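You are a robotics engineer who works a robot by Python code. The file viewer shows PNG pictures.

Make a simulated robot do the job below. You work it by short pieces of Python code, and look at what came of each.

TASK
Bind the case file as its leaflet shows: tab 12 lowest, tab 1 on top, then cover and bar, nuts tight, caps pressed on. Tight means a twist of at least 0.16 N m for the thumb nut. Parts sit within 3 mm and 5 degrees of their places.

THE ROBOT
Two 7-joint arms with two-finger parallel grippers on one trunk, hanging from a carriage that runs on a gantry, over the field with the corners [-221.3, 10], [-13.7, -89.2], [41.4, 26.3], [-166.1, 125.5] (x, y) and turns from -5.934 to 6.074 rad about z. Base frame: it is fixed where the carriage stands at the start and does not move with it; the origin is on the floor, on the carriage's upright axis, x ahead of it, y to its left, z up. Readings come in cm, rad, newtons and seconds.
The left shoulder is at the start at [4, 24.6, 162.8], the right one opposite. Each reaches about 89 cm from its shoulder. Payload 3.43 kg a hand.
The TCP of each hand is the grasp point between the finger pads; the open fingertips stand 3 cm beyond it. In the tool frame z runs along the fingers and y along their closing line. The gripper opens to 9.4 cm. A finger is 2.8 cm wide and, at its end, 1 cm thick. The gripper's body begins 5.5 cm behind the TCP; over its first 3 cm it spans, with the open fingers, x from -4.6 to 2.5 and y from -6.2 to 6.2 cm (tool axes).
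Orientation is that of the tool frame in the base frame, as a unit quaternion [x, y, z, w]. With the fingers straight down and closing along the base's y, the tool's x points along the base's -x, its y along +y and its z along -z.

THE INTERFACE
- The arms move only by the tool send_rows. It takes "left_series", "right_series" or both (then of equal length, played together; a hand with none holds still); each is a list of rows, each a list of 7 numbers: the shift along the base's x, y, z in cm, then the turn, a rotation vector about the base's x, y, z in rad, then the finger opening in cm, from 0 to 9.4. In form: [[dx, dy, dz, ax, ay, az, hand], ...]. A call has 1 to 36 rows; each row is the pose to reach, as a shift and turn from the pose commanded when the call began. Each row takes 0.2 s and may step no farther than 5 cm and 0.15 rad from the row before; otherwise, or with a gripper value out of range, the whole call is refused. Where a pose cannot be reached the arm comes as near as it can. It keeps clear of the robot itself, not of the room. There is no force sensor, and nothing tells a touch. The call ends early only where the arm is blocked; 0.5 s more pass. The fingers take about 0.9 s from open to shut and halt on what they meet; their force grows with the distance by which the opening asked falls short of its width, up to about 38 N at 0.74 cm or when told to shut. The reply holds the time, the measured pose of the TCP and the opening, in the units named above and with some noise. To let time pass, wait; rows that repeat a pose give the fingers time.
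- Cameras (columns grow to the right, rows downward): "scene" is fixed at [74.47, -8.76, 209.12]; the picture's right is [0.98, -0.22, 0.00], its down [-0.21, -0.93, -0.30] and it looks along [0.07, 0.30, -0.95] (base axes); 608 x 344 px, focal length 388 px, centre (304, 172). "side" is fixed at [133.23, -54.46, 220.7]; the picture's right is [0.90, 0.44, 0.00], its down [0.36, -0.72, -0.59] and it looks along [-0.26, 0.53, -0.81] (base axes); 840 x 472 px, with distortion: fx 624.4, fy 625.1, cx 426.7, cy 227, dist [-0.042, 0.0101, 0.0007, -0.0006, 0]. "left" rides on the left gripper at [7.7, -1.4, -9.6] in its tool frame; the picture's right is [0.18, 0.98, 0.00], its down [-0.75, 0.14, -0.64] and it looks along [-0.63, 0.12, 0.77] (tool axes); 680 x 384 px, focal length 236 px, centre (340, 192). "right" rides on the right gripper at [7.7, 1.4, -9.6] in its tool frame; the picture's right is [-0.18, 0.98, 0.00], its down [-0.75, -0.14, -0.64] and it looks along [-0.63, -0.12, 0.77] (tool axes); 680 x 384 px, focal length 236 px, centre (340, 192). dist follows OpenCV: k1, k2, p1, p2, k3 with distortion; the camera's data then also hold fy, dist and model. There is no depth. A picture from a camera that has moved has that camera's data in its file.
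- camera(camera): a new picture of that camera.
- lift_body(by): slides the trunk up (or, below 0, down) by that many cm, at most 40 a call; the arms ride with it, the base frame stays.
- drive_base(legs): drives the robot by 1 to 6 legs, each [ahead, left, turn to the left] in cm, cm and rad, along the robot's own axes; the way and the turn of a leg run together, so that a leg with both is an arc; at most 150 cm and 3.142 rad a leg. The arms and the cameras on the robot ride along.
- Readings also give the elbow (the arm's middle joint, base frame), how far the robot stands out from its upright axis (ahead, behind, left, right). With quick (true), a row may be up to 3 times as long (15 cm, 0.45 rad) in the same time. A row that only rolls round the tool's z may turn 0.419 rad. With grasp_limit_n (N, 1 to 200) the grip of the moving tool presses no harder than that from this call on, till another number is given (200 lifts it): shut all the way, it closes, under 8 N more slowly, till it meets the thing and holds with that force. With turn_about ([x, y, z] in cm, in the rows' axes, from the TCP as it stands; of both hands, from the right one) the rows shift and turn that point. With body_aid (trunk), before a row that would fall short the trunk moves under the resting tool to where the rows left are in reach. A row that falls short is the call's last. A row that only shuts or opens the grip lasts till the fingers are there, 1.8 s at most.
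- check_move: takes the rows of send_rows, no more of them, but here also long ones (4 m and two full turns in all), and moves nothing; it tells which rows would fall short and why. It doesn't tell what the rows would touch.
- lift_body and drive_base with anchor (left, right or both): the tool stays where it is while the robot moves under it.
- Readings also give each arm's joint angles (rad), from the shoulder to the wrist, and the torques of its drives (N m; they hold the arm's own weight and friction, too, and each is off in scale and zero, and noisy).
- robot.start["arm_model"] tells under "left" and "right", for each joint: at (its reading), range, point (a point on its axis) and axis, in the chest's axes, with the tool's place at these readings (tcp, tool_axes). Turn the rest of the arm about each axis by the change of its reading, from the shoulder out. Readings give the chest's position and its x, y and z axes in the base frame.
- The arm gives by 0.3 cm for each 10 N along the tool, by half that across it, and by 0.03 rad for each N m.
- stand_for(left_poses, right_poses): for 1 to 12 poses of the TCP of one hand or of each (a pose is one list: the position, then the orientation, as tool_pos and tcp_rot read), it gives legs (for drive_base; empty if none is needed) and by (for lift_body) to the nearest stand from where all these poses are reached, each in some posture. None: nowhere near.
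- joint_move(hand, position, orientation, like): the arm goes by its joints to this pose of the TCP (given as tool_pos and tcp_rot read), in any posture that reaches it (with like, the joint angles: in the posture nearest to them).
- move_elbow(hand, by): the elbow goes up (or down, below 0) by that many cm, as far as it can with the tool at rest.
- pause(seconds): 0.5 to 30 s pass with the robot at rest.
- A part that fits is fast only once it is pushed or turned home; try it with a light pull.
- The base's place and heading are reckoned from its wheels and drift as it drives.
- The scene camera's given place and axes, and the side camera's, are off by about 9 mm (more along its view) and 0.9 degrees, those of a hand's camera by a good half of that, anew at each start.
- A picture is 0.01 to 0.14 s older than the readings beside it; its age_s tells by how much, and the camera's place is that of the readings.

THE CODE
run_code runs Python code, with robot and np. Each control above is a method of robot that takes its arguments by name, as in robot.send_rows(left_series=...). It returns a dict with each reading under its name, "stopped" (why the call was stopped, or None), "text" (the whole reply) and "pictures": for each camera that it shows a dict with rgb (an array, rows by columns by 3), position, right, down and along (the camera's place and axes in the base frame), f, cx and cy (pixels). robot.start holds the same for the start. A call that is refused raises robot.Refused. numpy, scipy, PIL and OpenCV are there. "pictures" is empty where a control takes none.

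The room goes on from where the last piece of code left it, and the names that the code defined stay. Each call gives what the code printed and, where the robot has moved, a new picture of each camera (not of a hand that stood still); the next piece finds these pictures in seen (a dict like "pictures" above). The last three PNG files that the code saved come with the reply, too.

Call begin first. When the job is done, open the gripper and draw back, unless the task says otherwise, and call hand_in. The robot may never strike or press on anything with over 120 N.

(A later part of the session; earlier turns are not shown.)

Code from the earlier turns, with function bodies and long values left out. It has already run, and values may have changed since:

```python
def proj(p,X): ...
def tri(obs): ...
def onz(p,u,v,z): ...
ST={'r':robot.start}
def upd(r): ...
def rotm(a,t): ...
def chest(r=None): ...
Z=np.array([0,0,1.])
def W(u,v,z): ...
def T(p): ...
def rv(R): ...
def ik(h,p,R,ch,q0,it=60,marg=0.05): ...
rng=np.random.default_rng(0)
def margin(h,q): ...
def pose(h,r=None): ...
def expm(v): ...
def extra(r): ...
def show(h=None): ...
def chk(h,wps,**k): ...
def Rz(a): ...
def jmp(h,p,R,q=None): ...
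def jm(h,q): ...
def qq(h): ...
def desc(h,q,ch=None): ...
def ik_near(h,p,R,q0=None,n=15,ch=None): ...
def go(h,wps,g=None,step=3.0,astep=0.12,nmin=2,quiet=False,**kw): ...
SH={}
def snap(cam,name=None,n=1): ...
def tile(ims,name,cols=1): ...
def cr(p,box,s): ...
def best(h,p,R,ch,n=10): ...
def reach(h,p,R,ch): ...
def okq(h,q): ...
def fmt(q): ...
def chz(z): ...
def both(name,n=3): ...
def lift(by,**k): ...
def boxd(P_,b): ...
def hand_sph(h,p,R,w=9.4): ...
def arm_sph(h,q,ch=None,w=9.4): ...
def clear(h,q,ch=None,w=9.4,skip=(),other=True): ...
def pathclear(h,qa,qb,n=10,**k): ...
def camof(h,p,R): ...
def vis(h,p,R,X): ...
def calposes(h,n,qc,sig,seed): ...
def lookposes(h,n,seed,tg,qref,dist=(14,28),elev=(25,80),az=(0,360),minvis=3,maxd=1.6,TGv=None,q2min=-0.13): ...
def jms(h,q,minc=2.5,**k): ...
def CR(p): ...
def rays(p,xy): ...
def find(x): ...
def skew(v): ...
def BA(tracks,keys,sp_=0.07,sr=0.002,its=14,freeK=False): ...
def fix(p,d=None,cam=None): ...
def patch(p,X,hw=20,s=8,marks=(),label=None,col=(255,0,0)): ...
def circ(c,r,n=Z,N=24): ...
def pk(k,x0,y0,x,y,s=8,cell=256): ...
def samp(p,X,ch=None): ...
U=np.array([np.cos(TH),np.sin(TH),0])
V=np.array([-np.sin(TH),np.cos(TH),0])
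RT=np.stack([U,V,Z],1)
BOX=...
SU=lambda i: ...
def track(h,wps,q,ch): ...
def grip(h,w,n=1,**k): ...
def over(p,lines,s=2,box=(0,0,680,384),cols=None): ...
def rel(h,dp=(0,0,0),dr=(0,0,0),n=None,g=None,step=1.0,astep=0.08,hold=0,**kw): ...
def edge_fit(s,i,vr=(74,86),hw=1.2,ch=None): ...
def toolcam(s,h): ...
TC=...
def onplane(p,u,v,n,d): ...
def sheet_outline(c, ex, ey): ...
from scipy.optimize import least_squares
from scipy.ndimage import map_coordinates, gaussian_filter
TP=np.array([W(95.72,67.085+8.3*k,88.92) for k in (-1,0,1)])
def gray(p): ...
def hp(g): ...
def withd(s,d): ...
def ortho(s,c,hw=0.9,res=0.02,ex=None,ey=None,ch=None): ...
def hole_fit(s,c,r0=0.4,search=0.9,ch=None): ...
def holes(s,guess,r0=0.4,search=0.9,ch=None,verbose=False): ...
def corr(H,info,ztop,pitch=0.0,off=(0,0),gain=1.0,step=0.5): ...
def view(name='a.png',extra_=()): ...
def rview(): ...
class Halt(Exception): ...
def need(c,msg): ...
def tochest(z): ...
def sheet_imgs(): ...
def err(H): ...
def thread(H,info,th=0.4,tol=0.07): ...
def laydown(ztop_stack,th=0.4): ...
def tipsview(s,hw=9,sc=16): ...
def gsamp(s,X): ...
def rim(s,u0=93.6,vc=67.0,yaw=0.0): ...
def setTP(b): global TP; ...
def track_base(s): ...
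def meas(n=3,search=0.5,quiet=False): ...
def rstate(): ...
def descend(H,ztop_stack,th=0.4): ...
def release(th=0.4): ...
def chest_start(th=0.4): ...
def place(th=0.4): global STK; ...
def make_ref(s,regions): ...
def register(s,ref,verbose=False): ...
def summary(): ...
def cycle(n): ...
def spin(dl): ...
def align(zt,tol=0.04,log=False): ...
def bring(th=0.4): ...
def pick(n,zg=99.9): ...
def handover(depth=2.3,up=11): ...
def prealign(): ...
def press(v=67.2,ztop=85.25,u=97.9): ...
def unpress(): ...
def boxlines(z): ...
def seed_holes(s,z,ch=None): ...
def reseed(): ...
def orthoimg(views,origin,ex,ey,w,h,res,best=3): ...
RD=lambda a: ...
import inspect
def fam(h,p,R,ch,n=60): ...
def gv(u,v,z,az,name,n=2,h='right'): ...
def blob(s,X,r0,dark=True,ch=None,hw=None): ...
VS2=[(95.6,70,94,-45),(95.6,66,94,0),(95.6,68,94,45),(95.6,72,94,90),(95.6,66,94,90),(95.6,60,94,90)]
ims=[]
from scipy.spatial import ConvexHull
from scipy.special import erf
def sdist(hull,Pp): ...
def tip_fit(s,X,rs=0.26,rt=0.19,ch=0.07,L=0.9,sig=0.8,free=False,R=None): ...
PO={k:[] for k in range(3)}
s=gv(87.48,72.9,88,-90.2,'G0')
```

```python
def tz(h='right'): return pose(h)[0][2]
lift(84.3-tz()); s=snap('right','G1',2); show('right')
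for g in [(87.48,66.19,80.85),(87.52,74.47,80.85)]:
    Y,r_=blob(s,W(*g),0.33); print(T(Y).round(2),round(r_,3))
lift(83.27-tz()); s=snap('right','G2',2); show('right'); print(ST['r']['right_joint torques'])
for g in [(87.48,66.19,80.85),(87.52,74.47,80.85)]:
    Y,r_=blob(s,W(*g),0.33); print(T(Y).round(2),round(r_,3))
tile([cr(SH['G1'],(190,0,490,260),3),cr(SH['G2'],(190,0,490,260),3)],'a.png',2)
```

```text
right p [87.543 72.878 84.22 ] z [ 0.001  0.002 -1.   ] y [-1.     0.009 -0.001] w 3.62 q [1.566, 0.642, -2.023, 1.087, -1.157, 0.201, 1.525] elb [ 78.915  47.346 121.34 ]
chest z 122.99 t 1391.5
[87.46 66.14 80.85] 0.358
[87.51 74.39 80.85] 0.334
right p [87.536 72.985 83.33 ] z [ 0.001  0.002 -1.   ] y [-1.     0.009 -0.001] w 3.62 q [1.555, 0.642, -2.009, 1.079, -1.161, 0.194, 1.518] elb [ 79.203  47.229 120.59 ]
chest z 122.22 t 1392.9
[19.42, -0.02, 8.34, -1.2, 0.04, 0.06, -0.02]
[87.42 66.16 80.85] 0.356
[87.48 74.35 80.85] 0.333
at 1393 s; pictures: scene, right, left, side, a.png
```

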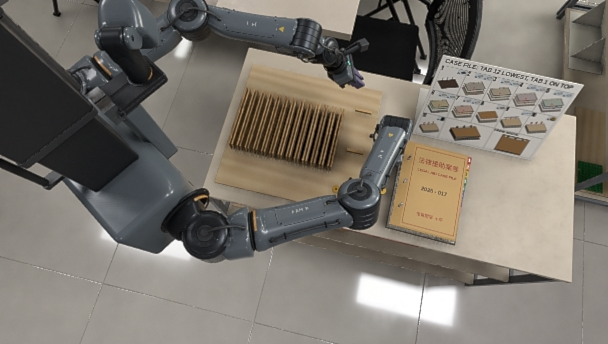

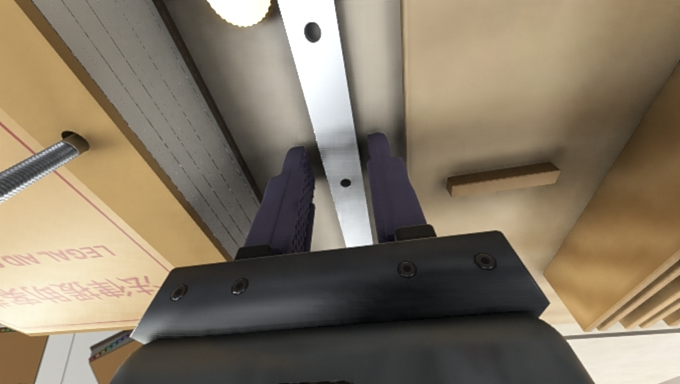

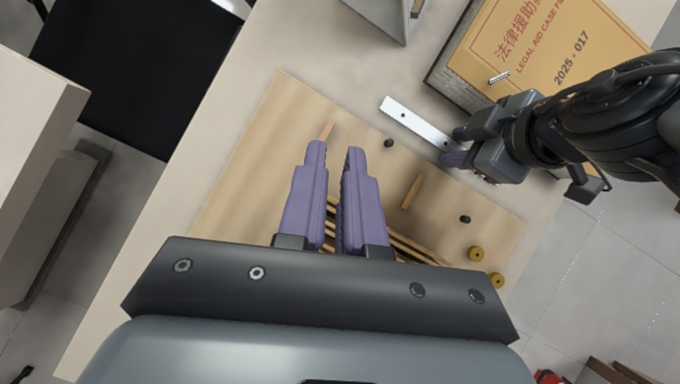

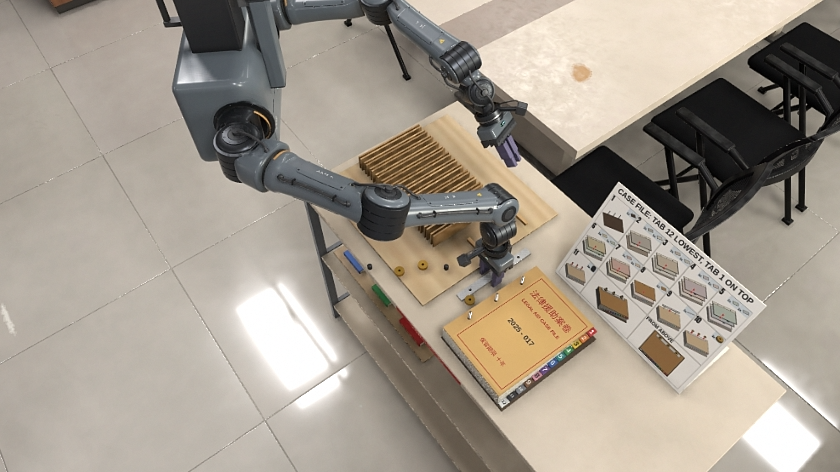

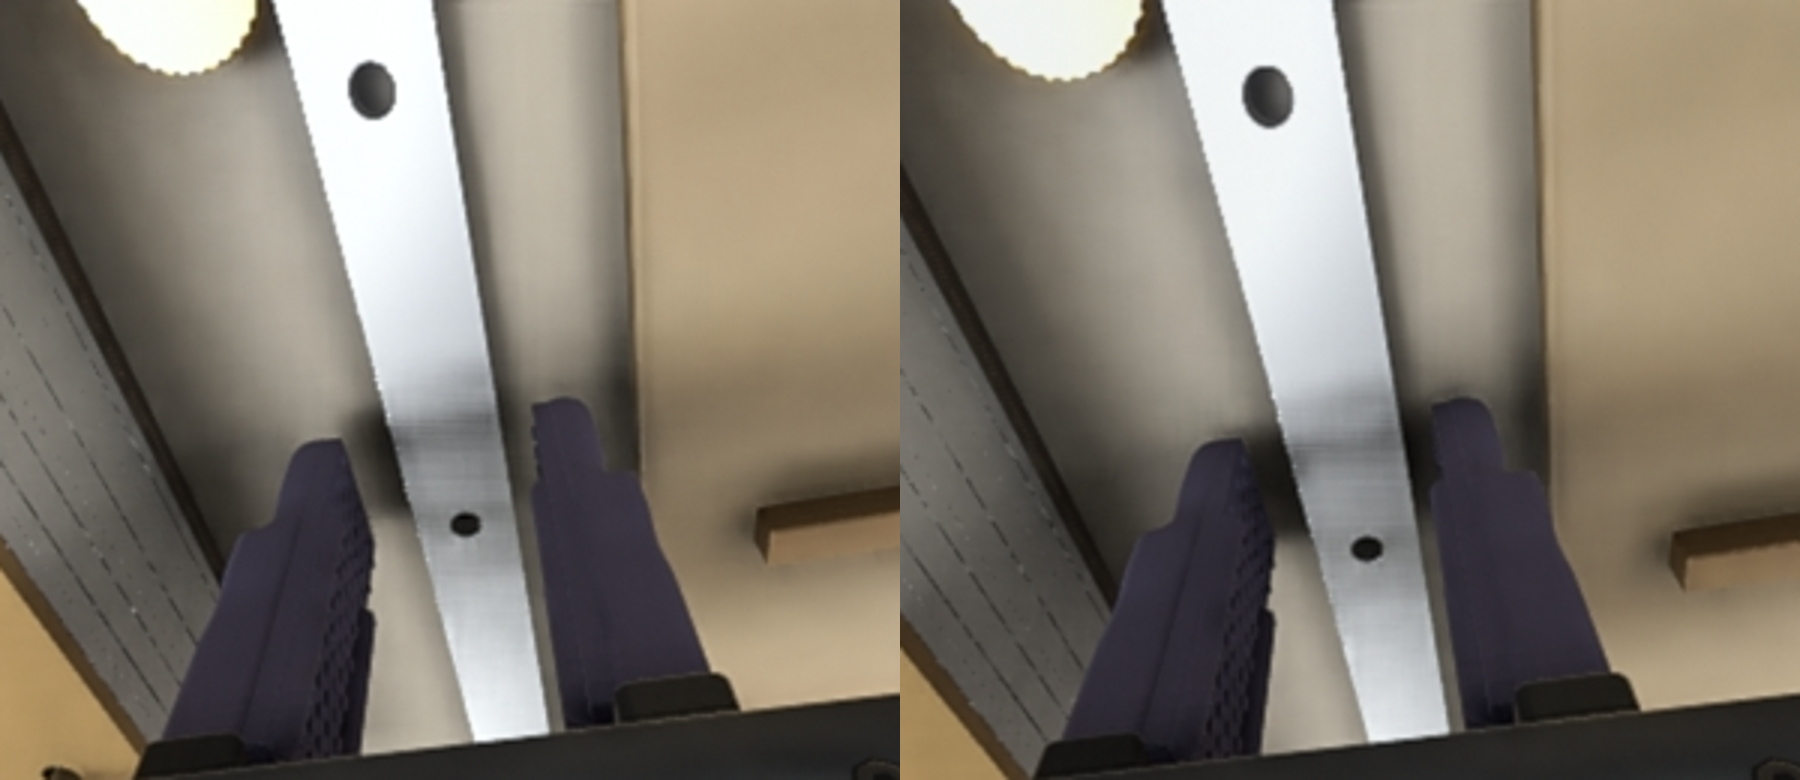

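```python
def tcs(s): return toolcam(s,'right')
def barz(s,sp=8.3):
    p,R=pose('right',s['rd'])
    out=[]
    Ys=[blob(s,p+R@np.array(g),0.34)[0] for g in BH]
    uv=[proj(s,Y) for Y in Ys]; t=tcs(s)
    a=[onz(t,*x,2.5) for x in uv]; d=np.linalg.norm(a[0]-a[1]); z=t['position'][2]+(2.5-t['position'][2])*sp/d
    return [onz(t,*x,z) for x in uv]
BH=[(6.83,0.05,2.6),(-1.4,0.05,2.6)]
print(np.round(barz(SH['G2']),3))
rel('right',(-0.1,0,-0.22),n=2)
s=snap('right','G3',2); show('right'); print(np.round(barz(s),3)); print(ST['r']['right_joint torques'])
w=grip('right',0,grasp_limit_n=30); s=snap('right','G4',2); show('right'); print(np.round(barz(s),3)); print(ST['r']['right_joint torques'])
tile([cr(SH['G3'],(190,0,490,260),3),cr(SH['G4'],(190,0,490,260),3)],'a.png',2)
```

```text
[[ 6.817  0.039  2.645]
 [-1.483  0.053  2.645]]
right p [87.298 72.905 83.11 ] z [ 0.001  0.002 -1.   ] y [-1.     0.009 -0.001] w 3.62 q [1.55, 0.644, -2.007, 1.086, -1.159, 0.188, 1.522] elb [ 79.076  47.146 120.47 ]
chest z 122.22 t 1394.0
[[ 6.638 -0.234  2.382]
 [-1.662 -0.213  2.382]]
[19.53, 0.18, 8.32, -1.27, 0.04, 0.0, -0.02]
right p [87.302 72.896 83.12 ] z [-0.001  0.003 -1.   ] y [-1.     0.009  0.001] w 2.13 q [1.55, 0.644, -2.007, 1.084, -1.159, 0.188, 1.522] elb [ 79.076  47.146 120.47 ]
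chest z 122.22 t 1395.5
[[ 6.63  -0.199  2.386]
 [-1.67  -0.182  2.386]]
[19.52, -0.04, 8.22, -1.43, -0.03, 0.03, -0.02]
at 1396 s; pictures: scene, right, side, a.png
```

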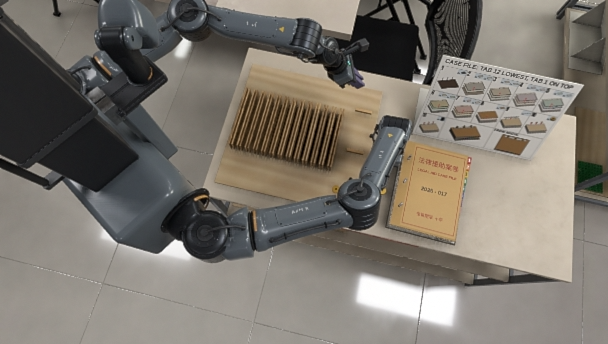

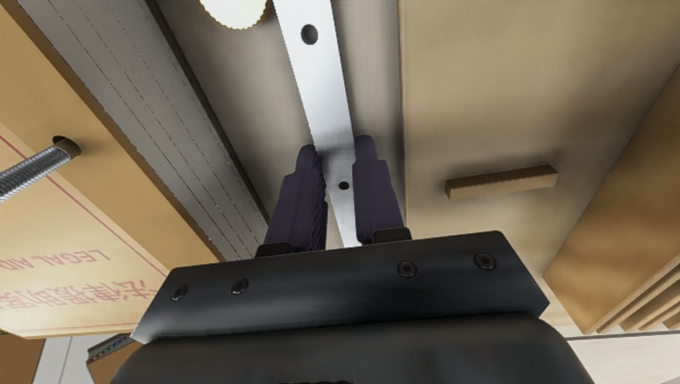

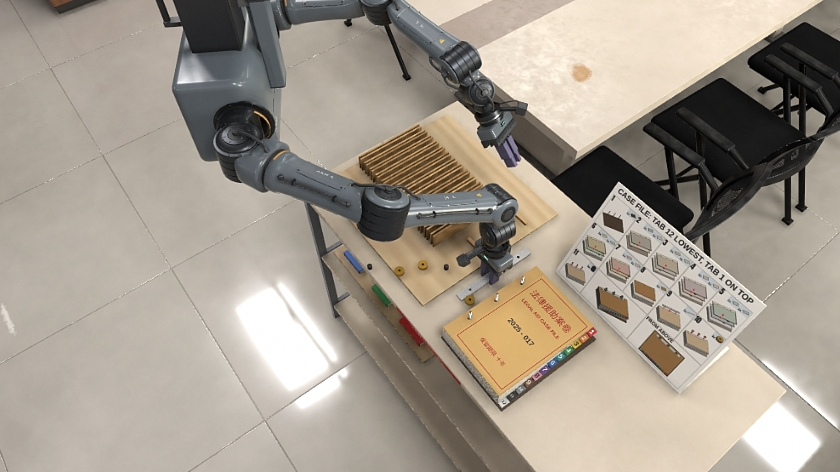

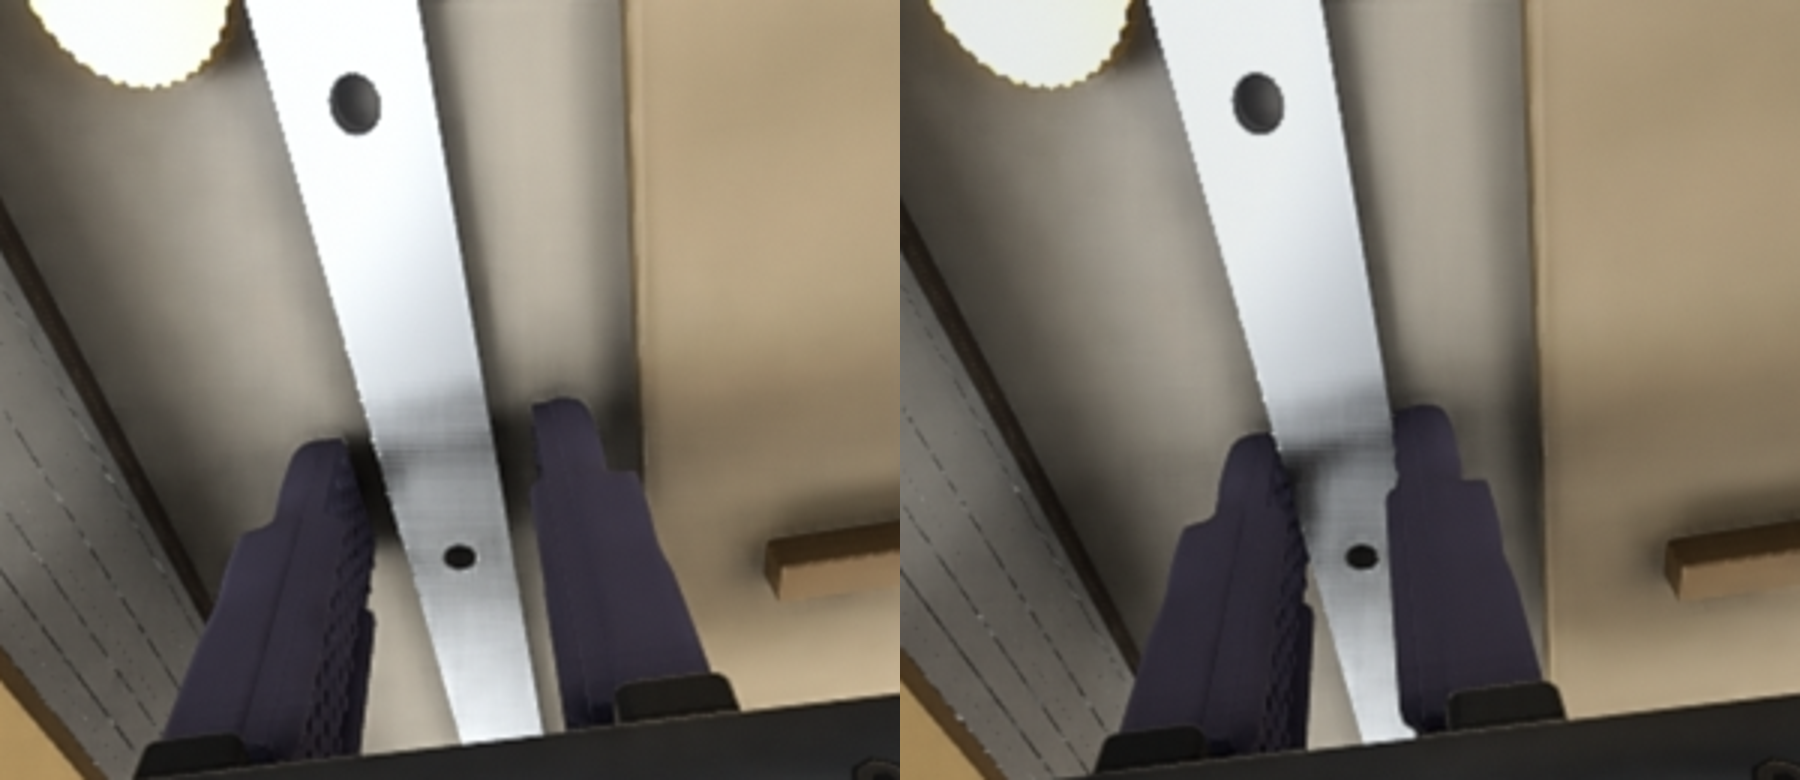

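```python
rel('right',(-0.4,0,0.15),n=3)
lift(2.0); s=snap('right','G5',2); show('right'); print(np.round(barz(s),3))
lift(8.0); s=snap('right','G6',2); show('right'); print(np.round(barz(s),3))
tile([cr(SH['G5'],(190,0,490,260),3),cr(SH['G6'],(190,0,490,260),3)],'a.png',2)
```

```text
right p [86.882 72.917 85.06 ] z [ 0.001  0.002 -1.   ] y [-1.     0.009 -0.001] w 2.13 q [1.56, 0.648, -2.011, 1.11, -1.161, 0.185, 1.539] elb [ 79.066  47.052 122.39 ]
chest z 123.99 t 1397.8
[[ 6.678 -0.307  2.668]
 [-1.562  0.685  2.668]]
right p [87.    72.785 93.19 ] z [ 0.001  0.002 -1.   ] y [-1.     0.009 -0.001] w 2.13 q [1.566, 0.648, -2.011, 1.112, -1.164, 0.187, 1.539] elb [ 79.408  46.916 130.23 ]
chest z 131.73 t 1399.8
[[ 6.447 -0.18   2.51 ]
 [-1.852 -0.042  2.51 ]]
at 1400 s; pictures: scene, right, left, side, a.png
```

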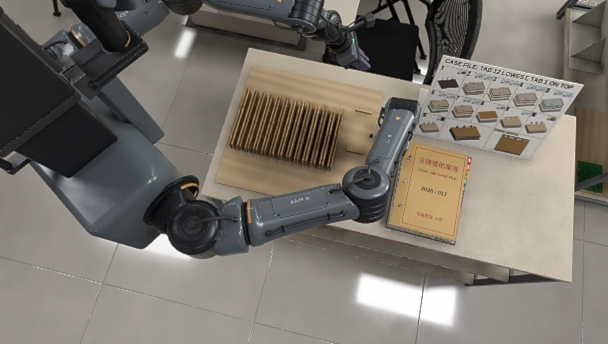

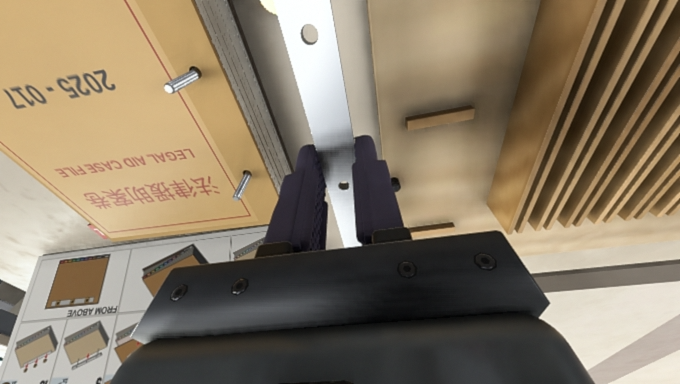

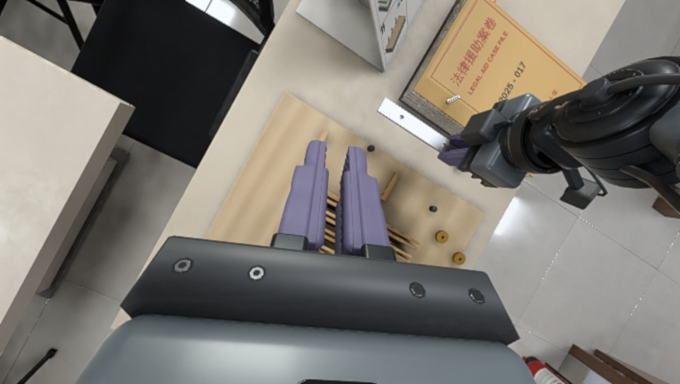

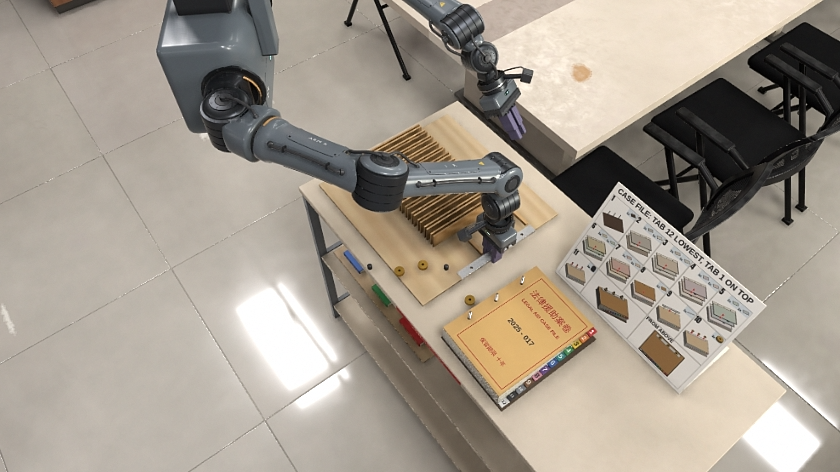

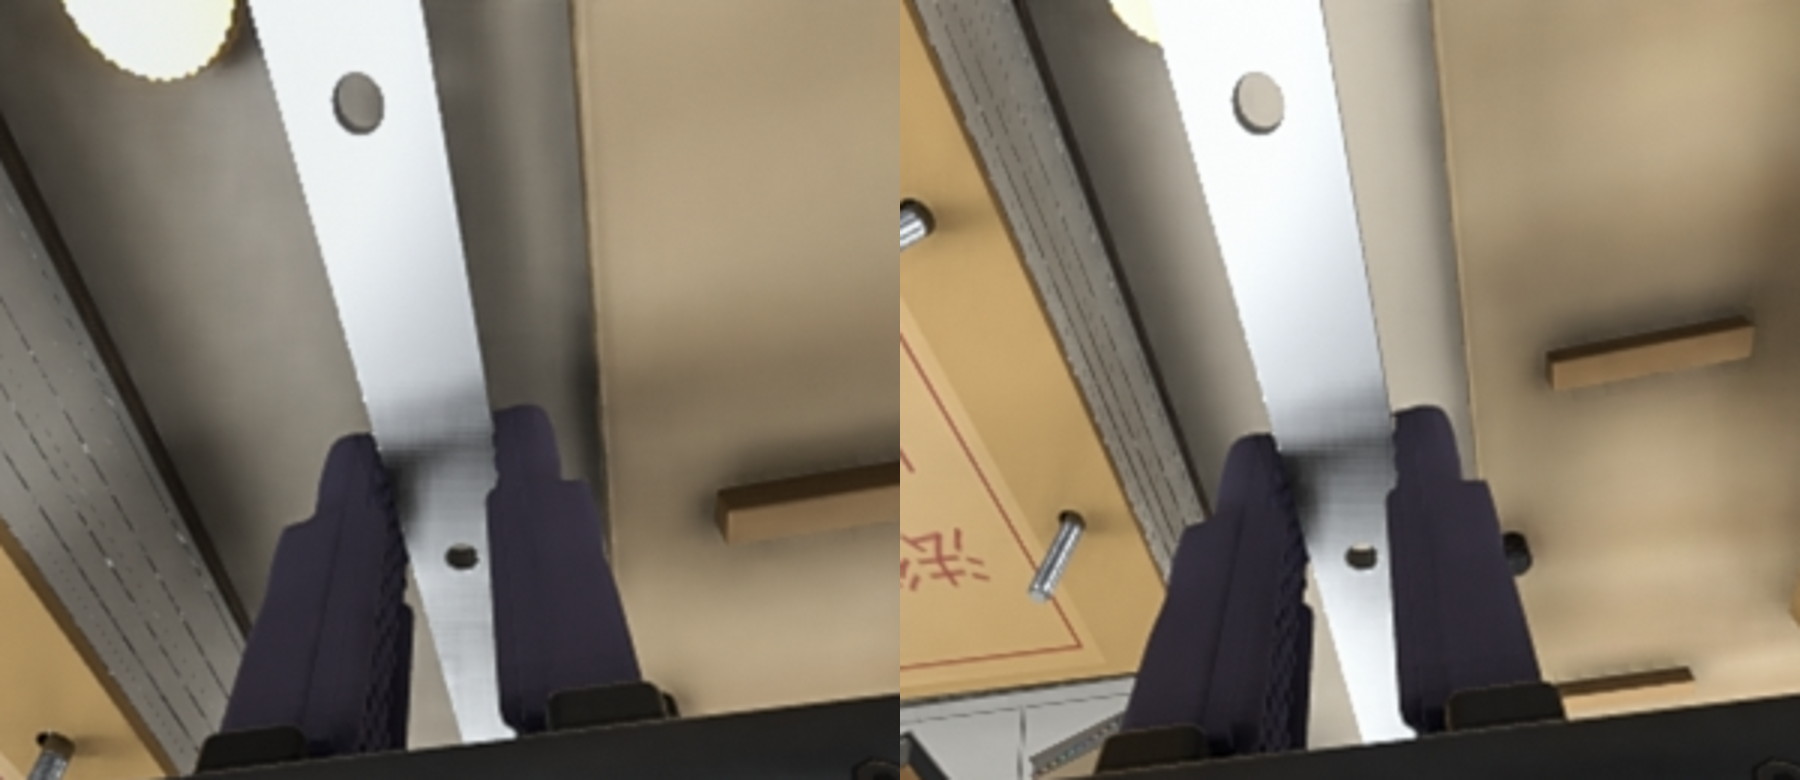

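```python
BH=[np.array(x) for x in [(6.63,-0.195,2.386),(-1.67,-0.185,2.386),(-9.97,-0.175,2.386)]]
PT=[W(95.42,58.88,89.08),W(95.59,67.18,89.08),W(95.765,75.48,89.08)]
Rb=RD(-91.2); pb=PT[1]-Rb@BH[1]; pb[2]=93.2
print(T(pb), [T(pb+Rb@b).round(2) for b in BH])
r=go('right',(pb-2.6*U,Rb),step=1.5); need(ST['ok'],'m')
s=snap('right','G7',2); show('right')
p,R=pose('right')
for k in range(3):
    uv=proj(s,PT[k]); c,e,fr,co=tip_fit(s,PT[k],rs=0.268,sig=1.24); print(k,uv.round(1),(c-uv).round(2),round(e,1),co.round(0),T(onz(s,*c,89.08)).round(3))
print([T(p+R@b).round(3) for b in BH])
over(s,[circ(x,0.2) for x in PT],2).save('a.png')
print({k:np.round(v,3) for k,v in TC['left'].items() if k in('position','right','down','along')})
```

```text
[95.37  65.514 93.2  ] [array([95.43, 58.88, 90.81]), array([95.59, 67.18, 90.81]), array([95.75, 75.48, 90.81])]
right p [92.869 65.358 93.17 ] z [ 0.001  0.002 -1.   ] y [-1.     0.016 -0.001] w 2.13 q [1.552, 0.829, -2.016, 1.141, -1.141, 0.173, 1.398] elb [ 81.657  41.109 130.93 ]
chest z 132.58 t 1402.2
0 [260.7  44. ] [1.7  2.72] 2.7 [-0. 75.] [95.386 59.005 89.08 ]
1 [306.4 177.4] [1.31 6.5 ] 0.7 [-5. -6.] [95.67  67.768 89.08 ]
2 [330.5 247.6] [-0.35 -0.88] 11.9 [-9. 41.] [95.768 75.347 89.08 ]
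[array([92.963, 58.73 , 90.773]), array([93.083, 67.029, 90.787]), array([93.204, 75.328, 90.801])]
{'position': array([ 8.196, -1.039, -9.656]), 'right': array([0.184, 0.983, 0.006]), 'down': array([-0.752,  0.145, -0.643]), 'along': array([-0.633,  0.114,  0.766])}
at 1402 s; pictures: scene, right, side, a.png
```

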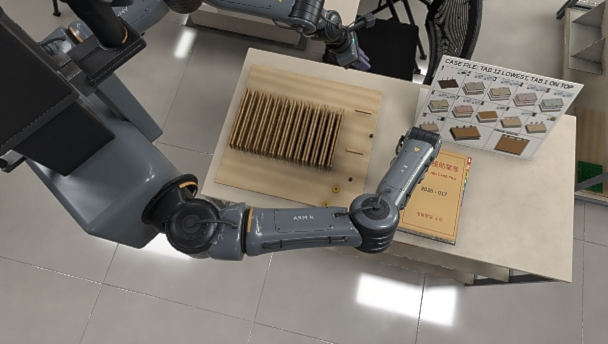

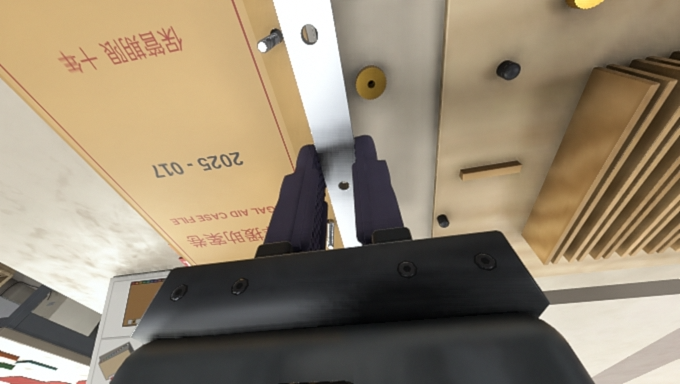

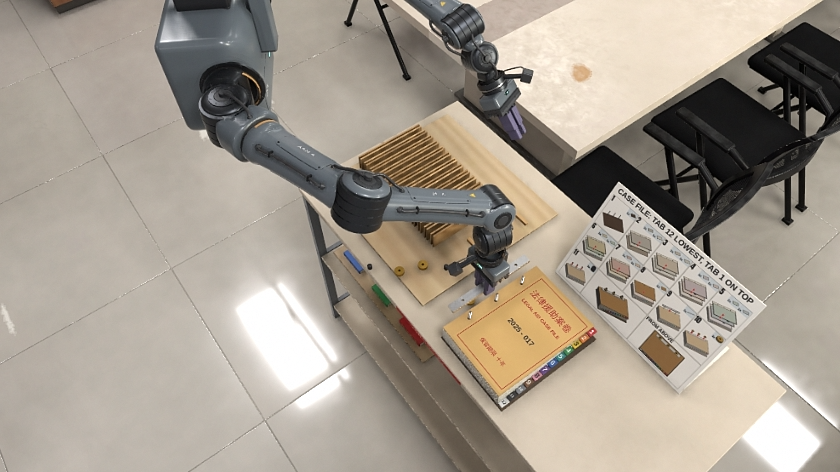

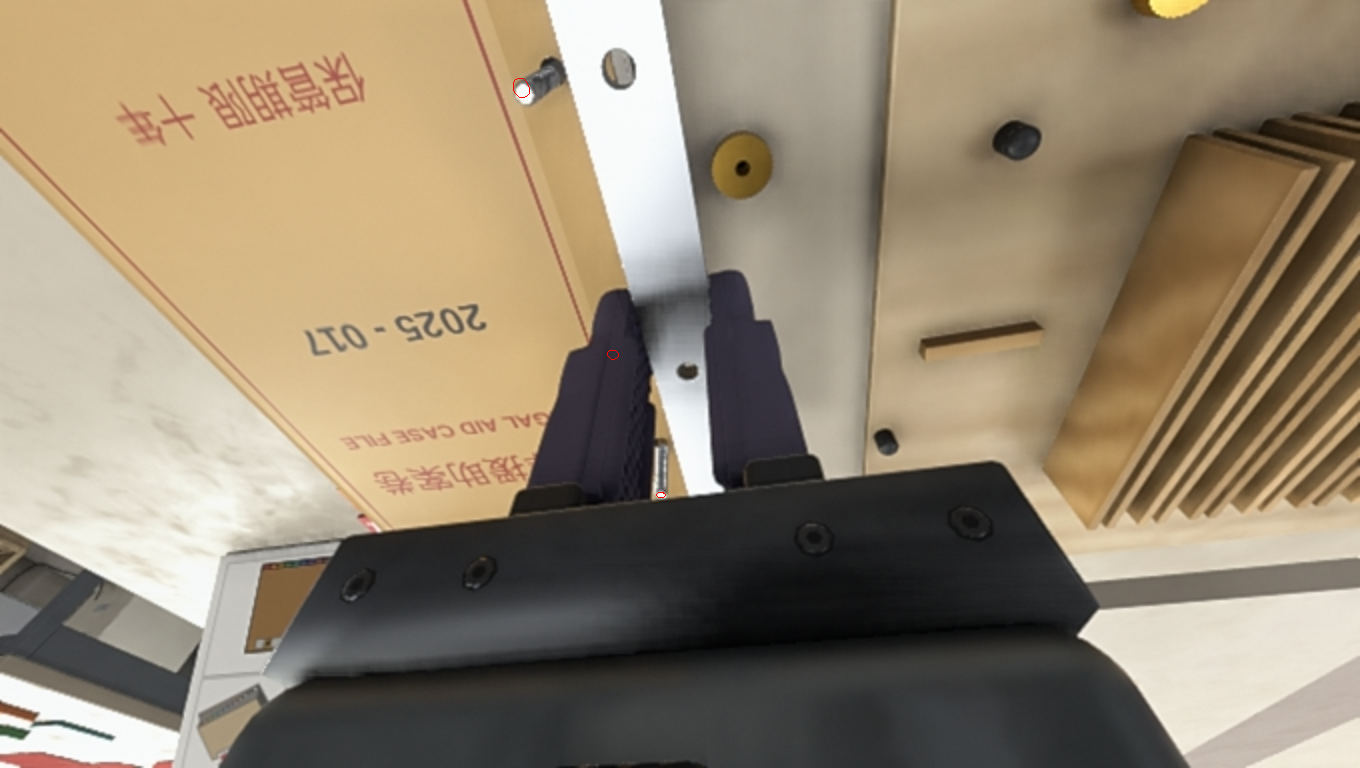

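```python
def camof(h,p,R):
    t=TC[h]; return dict(position=p+R@t['position'],right=R@t['right'],down=R@t['down'],along=R@t['along'],f=t['f'],cx=t['cx'],cy=t['cy'])
def freepix(uv):
    u,v=uv
    if not(25<u<655 and 15<v<300): return False
    if 130<u<550 and v>222: return False
    if 262<u<410 and v>122: return False
    return True
def view_search(targets,chs,box,N=4000,minc=3.0,rightq=None,keep=8,prefer=None):
    out=[]; ctr=np.mean(targets,0)
    for i in range(N):
        C=W(*[rng.uniform(a,b) for a,b in box])
        az=np.radians(rng.uniform(-70,90)); el=np.radians(rng.uniform(-70,10))
        z=RT@np.array([np.cos(az)*np.cos(el),np.sin(az)*np.cos(el),np.sin(el)])
        x=Z-z*(z@Z); x/=np.linalg.norm(x); x=rotm(z,rng.uniform(-1.8,1.8))@x; R=np.c_[x,np.cross(z,x),z]
        p=C-R@TC['left']['position']; cam=camof('left',p,R)
        ok=True
        for dz in (0,chs[-1]-chs[0]):
            for X in targets:
                if (X-dz*Z-C)@cam['along']<3 or not freepix(proj(cam,X-dz*Z)): ok=False;break
        if not ok or reach('left',p,R,chz(chs[0]))>66.5: continue
        S=hand_sph('left',p+(chs[-1]-chs[0])*Z,R,1.2); Pp=T(S[:,:3])
        if min((boxd(Pp,b)-S[:,3]).min() for b in BOX.values())<minc: continue
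        S=hand_sph('left',p,R,1.2)
        if rightq is not None:
            O=rightq
            if (np.linalg.norm(S[:,None,:3]-O[None,:,:3],axis=2)-S[:,None,3]-O[None,:,3]).min()<minc: continue
        d=ctr-C; dist=np.linalg.norm(d); elv=np.degrees(np.arcsin(-d[2]/dist))
        out.append((dist+0.15*elv+(prefer(C) if prefer else 0),p,R,C,dist,elv))
    out.sort(key=lambda o:o[0]); res=[]
    for o in out[:150]:
        q=ik_near('left',o[1],o[2],n=4,ch=chz(chs[0]))
        if q is None or margin('left',q)<0.12 or (abs(q[5])>1.6): continue
        if min(clear('left',q,chz(c),w=1.2,other=False)[0] for c in chs)<minc: continue
        S=arm_sph('left',q,chz(chs[0]),1.2)
        cl=(np.linalg.norm(S[:,None,:3]-rightq[None,:,:3],axis=2)-S[:,None,3]-rightq[None,:,3]).min()
        if cl<minc: continue
        res.append((o,q)); print(len(res)-1,'C',T(o[3]).round(1),'tcp',T(o[1]).round(1),'d',round(o[4],1),'el',round(o[5]),q.round(2),round(cl,1),proj(camof('left',o[1],o[2]),ctr).round(0))
        if len(res)>=keep: break
    return res
c0=ST['r']['chest position'][2]
qr,_=ik('right',pb,Rb,chest(),qq('right'))
O=np.r_[arm_sph('right',qr,chest(),2.2),arm_sph('right',qq('right'),chest(),2.2)]
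res=view_search([PT[0],PT[1],PT[2],PT[0]+2*Z,PT[2]+2*Z,PT[0]-3*Z,PT[2]-3*Z],[c0,c0-4.8],[(68,86),(60,80),(92,108)],N=30000,rightq=O)
```

```text
0 C [ 69.7  78.4 105.6] tcp [ 79.9  70.8 105.5] d 32.8 el 31 [ 0.95 -0.12 -1.64  1.15  0.41 -0.21 -0.71] 3.9 [189. 130.]
1 C [ 68.4  75.1 106.3] tcp [ 79.7  69.3 106.1] d 33.3 el 32 [ 0.98 -0.2  -1.82  1.12  0.67 -0.42 -0.75] 3.9 [183. 154.]
2 C [ 68.2  72.9 107. ] tcp [ 80.3  69.2 107.9] d 33.4 el 33 [ 1.1  -0.25 -1.83  1.19  0.54 -0.79 -0.32] 4.0 [163. 119.]
at 1402 s; pictures: none, as the robot has not moved
```

```python
def shaft_fit(s,X,z0=0.5,z1=2.3,hw=0.62):
    """lateral offset (along u) of a post's shaft from chroma"""
    im=s['rgb'].astype(float); g=im[...,0]-im[...,2]; t=np.arange(-hw,hw+1e-6,0.02); prof=[]
    for z in np.linspace(z0,z1,20):
        uv=proj(s,X-z*Z+t[:,None]*U); prof.append(map_coordinates(g,[uv[:,1]-.5,uv[:,0]-.5],order=3))
    return t,np.mean(prof,0)
def bar_meas(name):
    s=snap('right',name,3); p,R=pose('right')
    c,e,fr,co=tip_fit(s,PT[0]+0.1*V,rs=0.268,sig=1.24); a=onz(s,*c,89.08)
    im=s['rgb'].astype(float)
    H=[p+R@b for b in BH]
    return s,a,H
rel('right',dr=(0,0,-0.0085),n=2)
s,a,H=bar_meas('G8'); show('right'); print(T(a),[T(h).round(3) for h in H])
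t,pr=shaft_fit(s,PT[2]); print(np.c_[t,pr][::3].round(2).T)
tile([patch(s,PT[2]-1.2*Z,hw=22,s=16,marks=[np.array([PT[2]+x*U,PT[2]+x*U-3.3*Z]) for x in (-.265,.265)]),patch(s,a,hw=22,s=16,marks=[circ(a,.2)])],'a.png',2)
```

```text
right p [92.797 65.556 93.32 ] z [-0.001  0.003 -1.   ] y [-1.     0.027  0.001] w 2.13 q [1.55, 0.827, -2.012, 1.14, -1.143, 0.173, 1.407] elb [ 81.453  41.444 131.1  ]
chest z 132.58 t 1403.4
[95.369 59.023 89.08 ] [array([92.809, 58.93 , 90.916]), array([93.026, 67.227, 90.938]), array([93.244, 75.524, 90.961])]
[[-0.62 -0.56 -0.5  -0.44 -0.38 -0.32 -0.26 -0.2  -0.14 -0.08 -0.02  0.04  0.1   0.16  0.22  0.28  0.34  0.4   0.46  0.52  0.58]
 [76.14 76.14 72.96 65.11 52.28 36.02 20.09  7.9   0.36 -3.06 -3.6  -2.33  0.63  6.34 14.61 23.49 29.68 30.27 24.96 16.28  7.69]]
at 1403 s; pictures: scene, side, a.png
```

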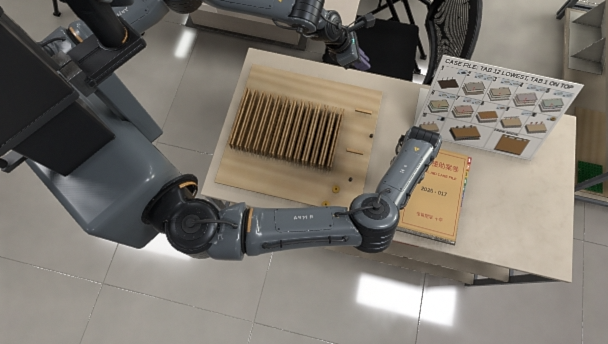

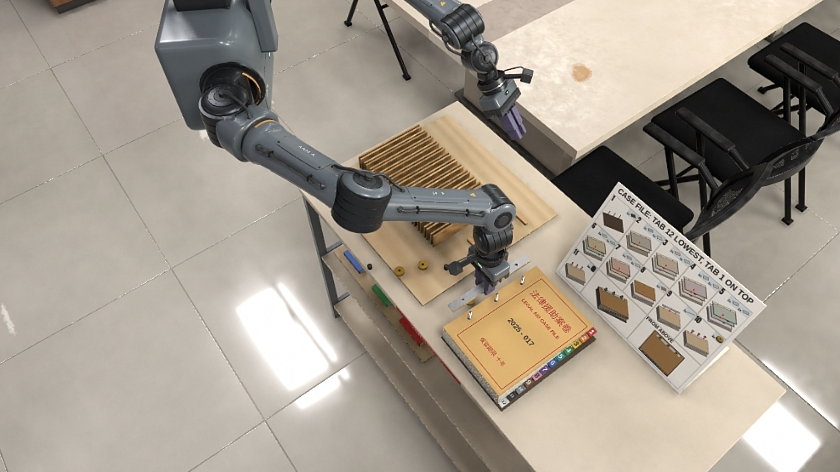

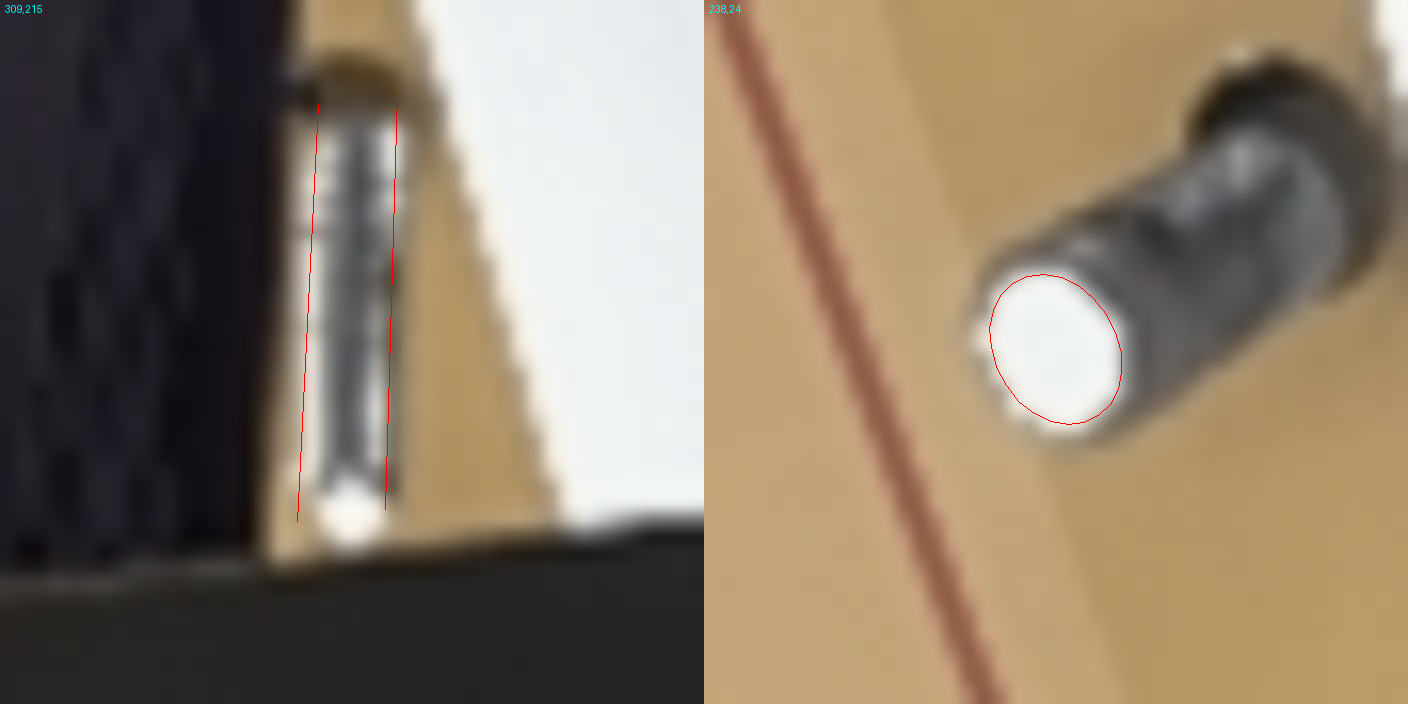

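```python
def bright(s,uv,rad,ch=2):
    im=s['rgb'][...,ch].astype(float); c=np.array(uv,float)
    for it in range(6):
        t=np.arange(-rad,rad+.01,.1); A,B=np.meshgrid(t,t); v=map_coordinates(im,[c[1]+B-.5,c[0]+A-.5],order=3)
        m=np.hypot(A,B)<rad; w=np.clip(v-(v[m].max()*.6+np.percentile(v[m],10)*.4),0,None)*m
        c=c+[(A*w).sum()/w.sum(),(B*w).sum()/w.sum()]
    return c
for n in ['G7','G8']:
    s=SH[n]; p,R=pose('right',s['rd'])
    c2=bright(s,(331,247.2),2.6); c0_=bright(s,proj(s,PT[0]+.12*V-.04*U),7)
    a=onz(s,*c0_,89.08); b=onz(s,*c2,89.08); at=R.T@(a-p); bt=R.T@(b-p)
    print(n,c0_.round(2),c2.round(2),T(a).round(3),T(b).round(3),at.round(3),bt.round(3),'yaw in tool',round((at[1]-bt[1])/(at[0]-bt[0]),4))
print('bar', (BH[0][1]-BH[1][1])/8.3)
# bar edges in the tool frame
s=SH['G8']; t=tcs(s); im=s['rgb'].astype(float)
g=im[...,2]
for y0 in (-1.28,0.9):
    out=[]
    for x in np.arange(7.5,-7,-1.0):
        ys=np.arange(y0-.35,y0+.35,.01); uv=proj(t,np.c_[np.full_like(ys,x),ys,np.full_like(ys,2.386)]); v=map_coordinates(g,[uv[:,1]-.5,uv[:,0]-.5],order=3)
        d=np.abs(np.gradient(gaussian_filter(v,3))); out.append((x,round(ys[d.argmax()],2),round(d.max(),1)))
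    print([(float(a),float(b),float(c)) for a,b,c in out])
```

```text
G7 [262.26  47.05] [330.71 247.55] [95.395 59.016 89.08 ] [95.742 75.485 89.08 ] [ 6.308 -2.621  4.082] [-10.164  -2.709   4.11 ] yaw in tool 0.0053
G8 [259.88  45.85] [330.99 247.05] [95.374 59.02  89.08 ] [95.7   75.473 89.08 ] [ 6.475 -2.758  4.22 ] [-9.98  -2.633  4.266] yaw in tool -0.0076
bar -0.0012048192771084347
[(7.5, -1.09, 12.9), (6.5, -1.08, 12.3), (5.5, -1.07, 12.3), (4.5, -1.08, 10.9), (3.5, -1.07, 11.2), (2.5, -1.05, 8.7), (1.5, -1.07, 10.5), (0.5, -1.15, 1.7), (-0.5, -1.04, 5.0), (-1.5, -1.1, 9.3), (-2.5, -1.03, 8.5), (-3.5, -1.04, 9.2), (-4.5, -1.04, 11.3), (-5.5, -1.02, 10.3), (-6.5, -1.04, 8.5)]
[(7.5, 1.09, 14.1), (6.5, 1.1, 13.6), (5.5, 1.1, 16.1), (4.5, 1.11, 17.0), (3.5, 1.12, 12.0), (2.5, 1.11, 6.5), (1.5, 1.17, 4.4), (0.5, 1.05, 3.6), (-0.5, 0.73, 8.1), (-1.5, 0.64, 10.4), (-2.5, 0.58, 4.3), (-3.5, 0.58, 0.7), (-4.5, 0.83, 0.4), (-5.5, 0.68, 0.3), (-6.5, 0.73, 0.8)]
at 1403 s; pictures: none, as the robot has not moved
```

```python
for n in ['G0','G1','G2','G3','G4','G5','G6','G7','G8','P0','P1','P2']:
    t=tcs(SH[n]); print(n,t['position'].round(3),t['along'].round(4),t['right'].round(4),onz(t,309,33.5,2.386).round(3))
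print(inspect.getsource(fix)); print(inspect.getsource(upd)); print(TC['right']['position'])
print(robot.camera)
```

```text
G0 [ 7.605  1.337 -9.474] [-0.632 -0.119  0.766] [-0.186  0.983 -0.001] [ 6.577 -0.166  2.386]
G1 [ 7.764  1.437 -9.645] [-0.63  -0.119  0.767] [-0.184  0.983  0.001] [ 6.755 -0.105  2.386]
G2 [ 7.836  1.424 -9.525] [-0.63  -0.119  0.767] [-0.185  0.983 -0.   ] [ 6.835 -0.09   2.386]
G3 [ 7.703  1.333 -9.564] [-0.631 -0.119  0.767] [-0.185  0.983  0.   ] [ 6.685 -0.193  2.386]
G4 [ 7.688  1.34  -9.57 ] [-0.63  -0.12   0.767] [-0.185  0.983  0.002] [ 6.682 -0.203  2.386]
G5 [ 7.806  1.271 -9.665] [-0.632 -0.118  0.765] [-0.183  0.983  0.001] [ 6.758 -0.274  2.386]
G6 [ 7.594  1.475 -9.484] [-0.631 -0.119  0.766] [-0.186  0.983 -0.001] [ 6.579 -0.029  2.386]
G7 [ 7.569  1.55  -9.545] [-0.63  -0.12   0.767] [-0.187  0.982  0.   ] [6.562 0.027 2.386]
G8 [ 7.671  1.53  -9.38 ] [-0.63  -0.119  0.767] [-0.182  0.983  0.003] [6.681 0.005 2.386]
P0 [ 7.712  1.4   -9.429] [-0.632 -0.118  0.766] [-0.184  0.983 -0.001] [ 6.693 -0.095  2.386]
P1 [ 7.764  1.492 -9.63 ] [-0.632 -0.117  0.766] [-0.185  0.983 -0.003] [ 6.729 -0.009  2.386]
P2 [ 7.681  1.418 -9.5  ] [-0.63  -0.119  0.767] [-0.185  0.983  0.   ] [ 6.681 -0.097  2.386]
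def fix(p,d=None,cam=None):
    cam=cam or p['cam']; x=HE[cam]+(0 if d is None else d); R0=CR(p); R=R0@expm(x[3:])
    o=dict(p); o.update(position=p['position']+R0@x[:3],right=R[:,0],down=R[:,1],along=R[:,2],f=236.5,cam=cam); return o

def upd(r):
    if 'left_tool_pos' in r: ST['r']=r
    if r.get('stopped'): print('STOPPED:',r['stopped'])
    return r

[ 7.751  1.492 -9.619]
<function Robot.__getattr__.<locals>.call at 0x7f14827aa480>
at 1403 s; pictures: none, as the robot has not moved
```

```python
allp=np.array([tcs(s)['position'] for s in SH.values() if s.get('cam')=='right' and 'rd' in s]); print(len(allp),allp.mean(0).round(3),allp.std(0).round(3))
print({k:np.round(v,4) for k,v in TC['right'].items() if k in('position','right','down','along','f')})
def tc(s):
    o=dict(TC[s['cam']]); o['rgb']=s['rgb']; o['cam']=s['cam']; o['rd']=s['rd']; return o
def wc(s):
    """picture with the camera placed rigidly on the tool pose that was read"""
    p,R=pose(s['cam'],s['rd']); o=dict(s); o.update(camof(s['cam'],p,R)); return o
s=wc(SH['G4']); p,R=pose('right',s['rd'])
uv=[proj(s,blob(s,p+R@g,0.34)[0]) for g in BH[:2]]; t=tc(s); print(uv)
a=[onz(t,*x,2.5) for x in uv]; d=np.linalg.norm(a[0]-a[1]); z=t['position'][2]+(2.5-t['position'][2])*8.3/d
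BH=[onz(t,*x,z) for x in uv]; BH.append(2*BH[1]-BH[0]); print(np.round(BH,3),(BH[0][1]-BH[1][1])/8.3)
for n,c0_,c2 in [('G7',(262.26,47.05),(330.71,247.55)),('G8',(259.88,45.85),(330.99,247.05))]:
    t=tc(SH[n]); a=onz(t,*c0_,4.2); b=onz(t,*c2,4.2); z=t['position'][2]+(4.2-t['position'][2])*16.6/np.linalg.norm(a-b)
    a=onz(t,*c0_,z); b=onz(t,*c2,z); print(n,a.round(3),b.round(3),round((a[1]-b[1])/16.6,4),'tip z',round(pose('right',SH[n]['rd'])[0][2]-z,2))
s=SH['G8']; t=tc(s); g=s['rgb'][...,2].astype(float)
for y0,xs in ((-1.1,[7.5,6.5,5.5,4.5,3.5,2.5,-2.5,-3.5,-4.5,-5.5,-6.5]),(1.1,[7.5,6.5,5.5,4.5,3.5])):
    out=[]
    for x in xs:
        ys=np.arange(y0-.3,y0+.3,.005); uv=proj(t,np.c_[np.full_like(ys,x),ys,np.full_like(ys,BH[0][2])]); v=map_coordinates(g,[uv[:,1]-.5,uv[:,0]-.5],order=3)
        d=np.abs(np.gradient(gaussian_filter(v,6))); out.append(ys[d.argmax()])
    print(np.round(out,2),np.polyfit(xs,out,1))
```

```text
46 [ 7.679  1.41  -9.587] [0.086 0.084 0.083]
{'position': array([ 7.751,  1.492, -9.619]), 'right': array([-0.187,  0.982,  0.002]), 'down': array([-0.756, -0.143, -0.638]), 'along': array([-0.627, -0.121,  0.77 ]), 'f': np.float64(236.5)}
[array([309.426,  34.906]), array([343.962, 185.781])]
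[[ 6.741 -0.047  2.379]
 [-1.559 -0.043  2.379]
 [-9.859 -0.039  2.379]] -0.0004776586247972299
G7 [ 6.534 -2.76   4.226] [-10.066  -2.819   4.226] 0.0036 tip z 88.94
G8 [ 6.605 -2.857  4.225] [-9.994 -2.777  4.225] -0.0048 tip z 89.1
[-1.17 -1.16 -1.16 -1.15 -1.16 -1.15 -1.15 -1.16 -1.16 -1.14 -1.17] [-0.    -1.156]
[1.06 1.06 1.06 1.07 1.07] [-0.003  1.081]
at 1403 s; pictures: none, as the robot has not moved
```

```python
def relt(dp=(0,0,0),dyaw=0,h='right',**k):
    p,R=pose(h); d=R@np.array([dp[0],dp[1],0.]); d[2]=dp[2]
    return rel(h,RT.T@d,(0,0,dyaw),**k)
relt((-0.136,-2.774,0),0.004,n=4)
s=snap('right','G9',3); show('right')
lift(92.45-tz()); s=snap('right','G10',3); show('right')
ims=[]
for n in ['G9','G10']:
    t=tc(SH[n]); zt=pose('right',SH[n]['rd'])[0][2]-89.05
    for k in (0,1):
        X=np.array([*BH[k][:2],zt])
        ims.append(patch(t,BH[k],hw=16,s=18,marks=[circ(X,.2),circ(BH[k],.35)],label=n))
tile(ims,'a.png',2)
```

```text
right p [95.423 65.579 93.11 ] z [-0.001  0.003 -1.   ] y [-1.     0.027  0.001] w 2.13 q [1.536, 0.78, -2.032, 0.99, -1.141, 0.237, 1.321] elb [ 81.102  42.805 130.67 ]
chest z 132.58 t 1405.1
right p [95.406 65.615 92.56 ] z [ 0.  0. -1.] y [-1.     0.027  0.   ] w 2.13 q [1.534, 0.778, -2.032, 0.984, -1.141, 0.239, 1.319] elb [ 80.832  42.954 129.89 ]
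chest z 132.2 t 1406.4
at 1406 s; pictures: scene, right, left, side, a.png
```

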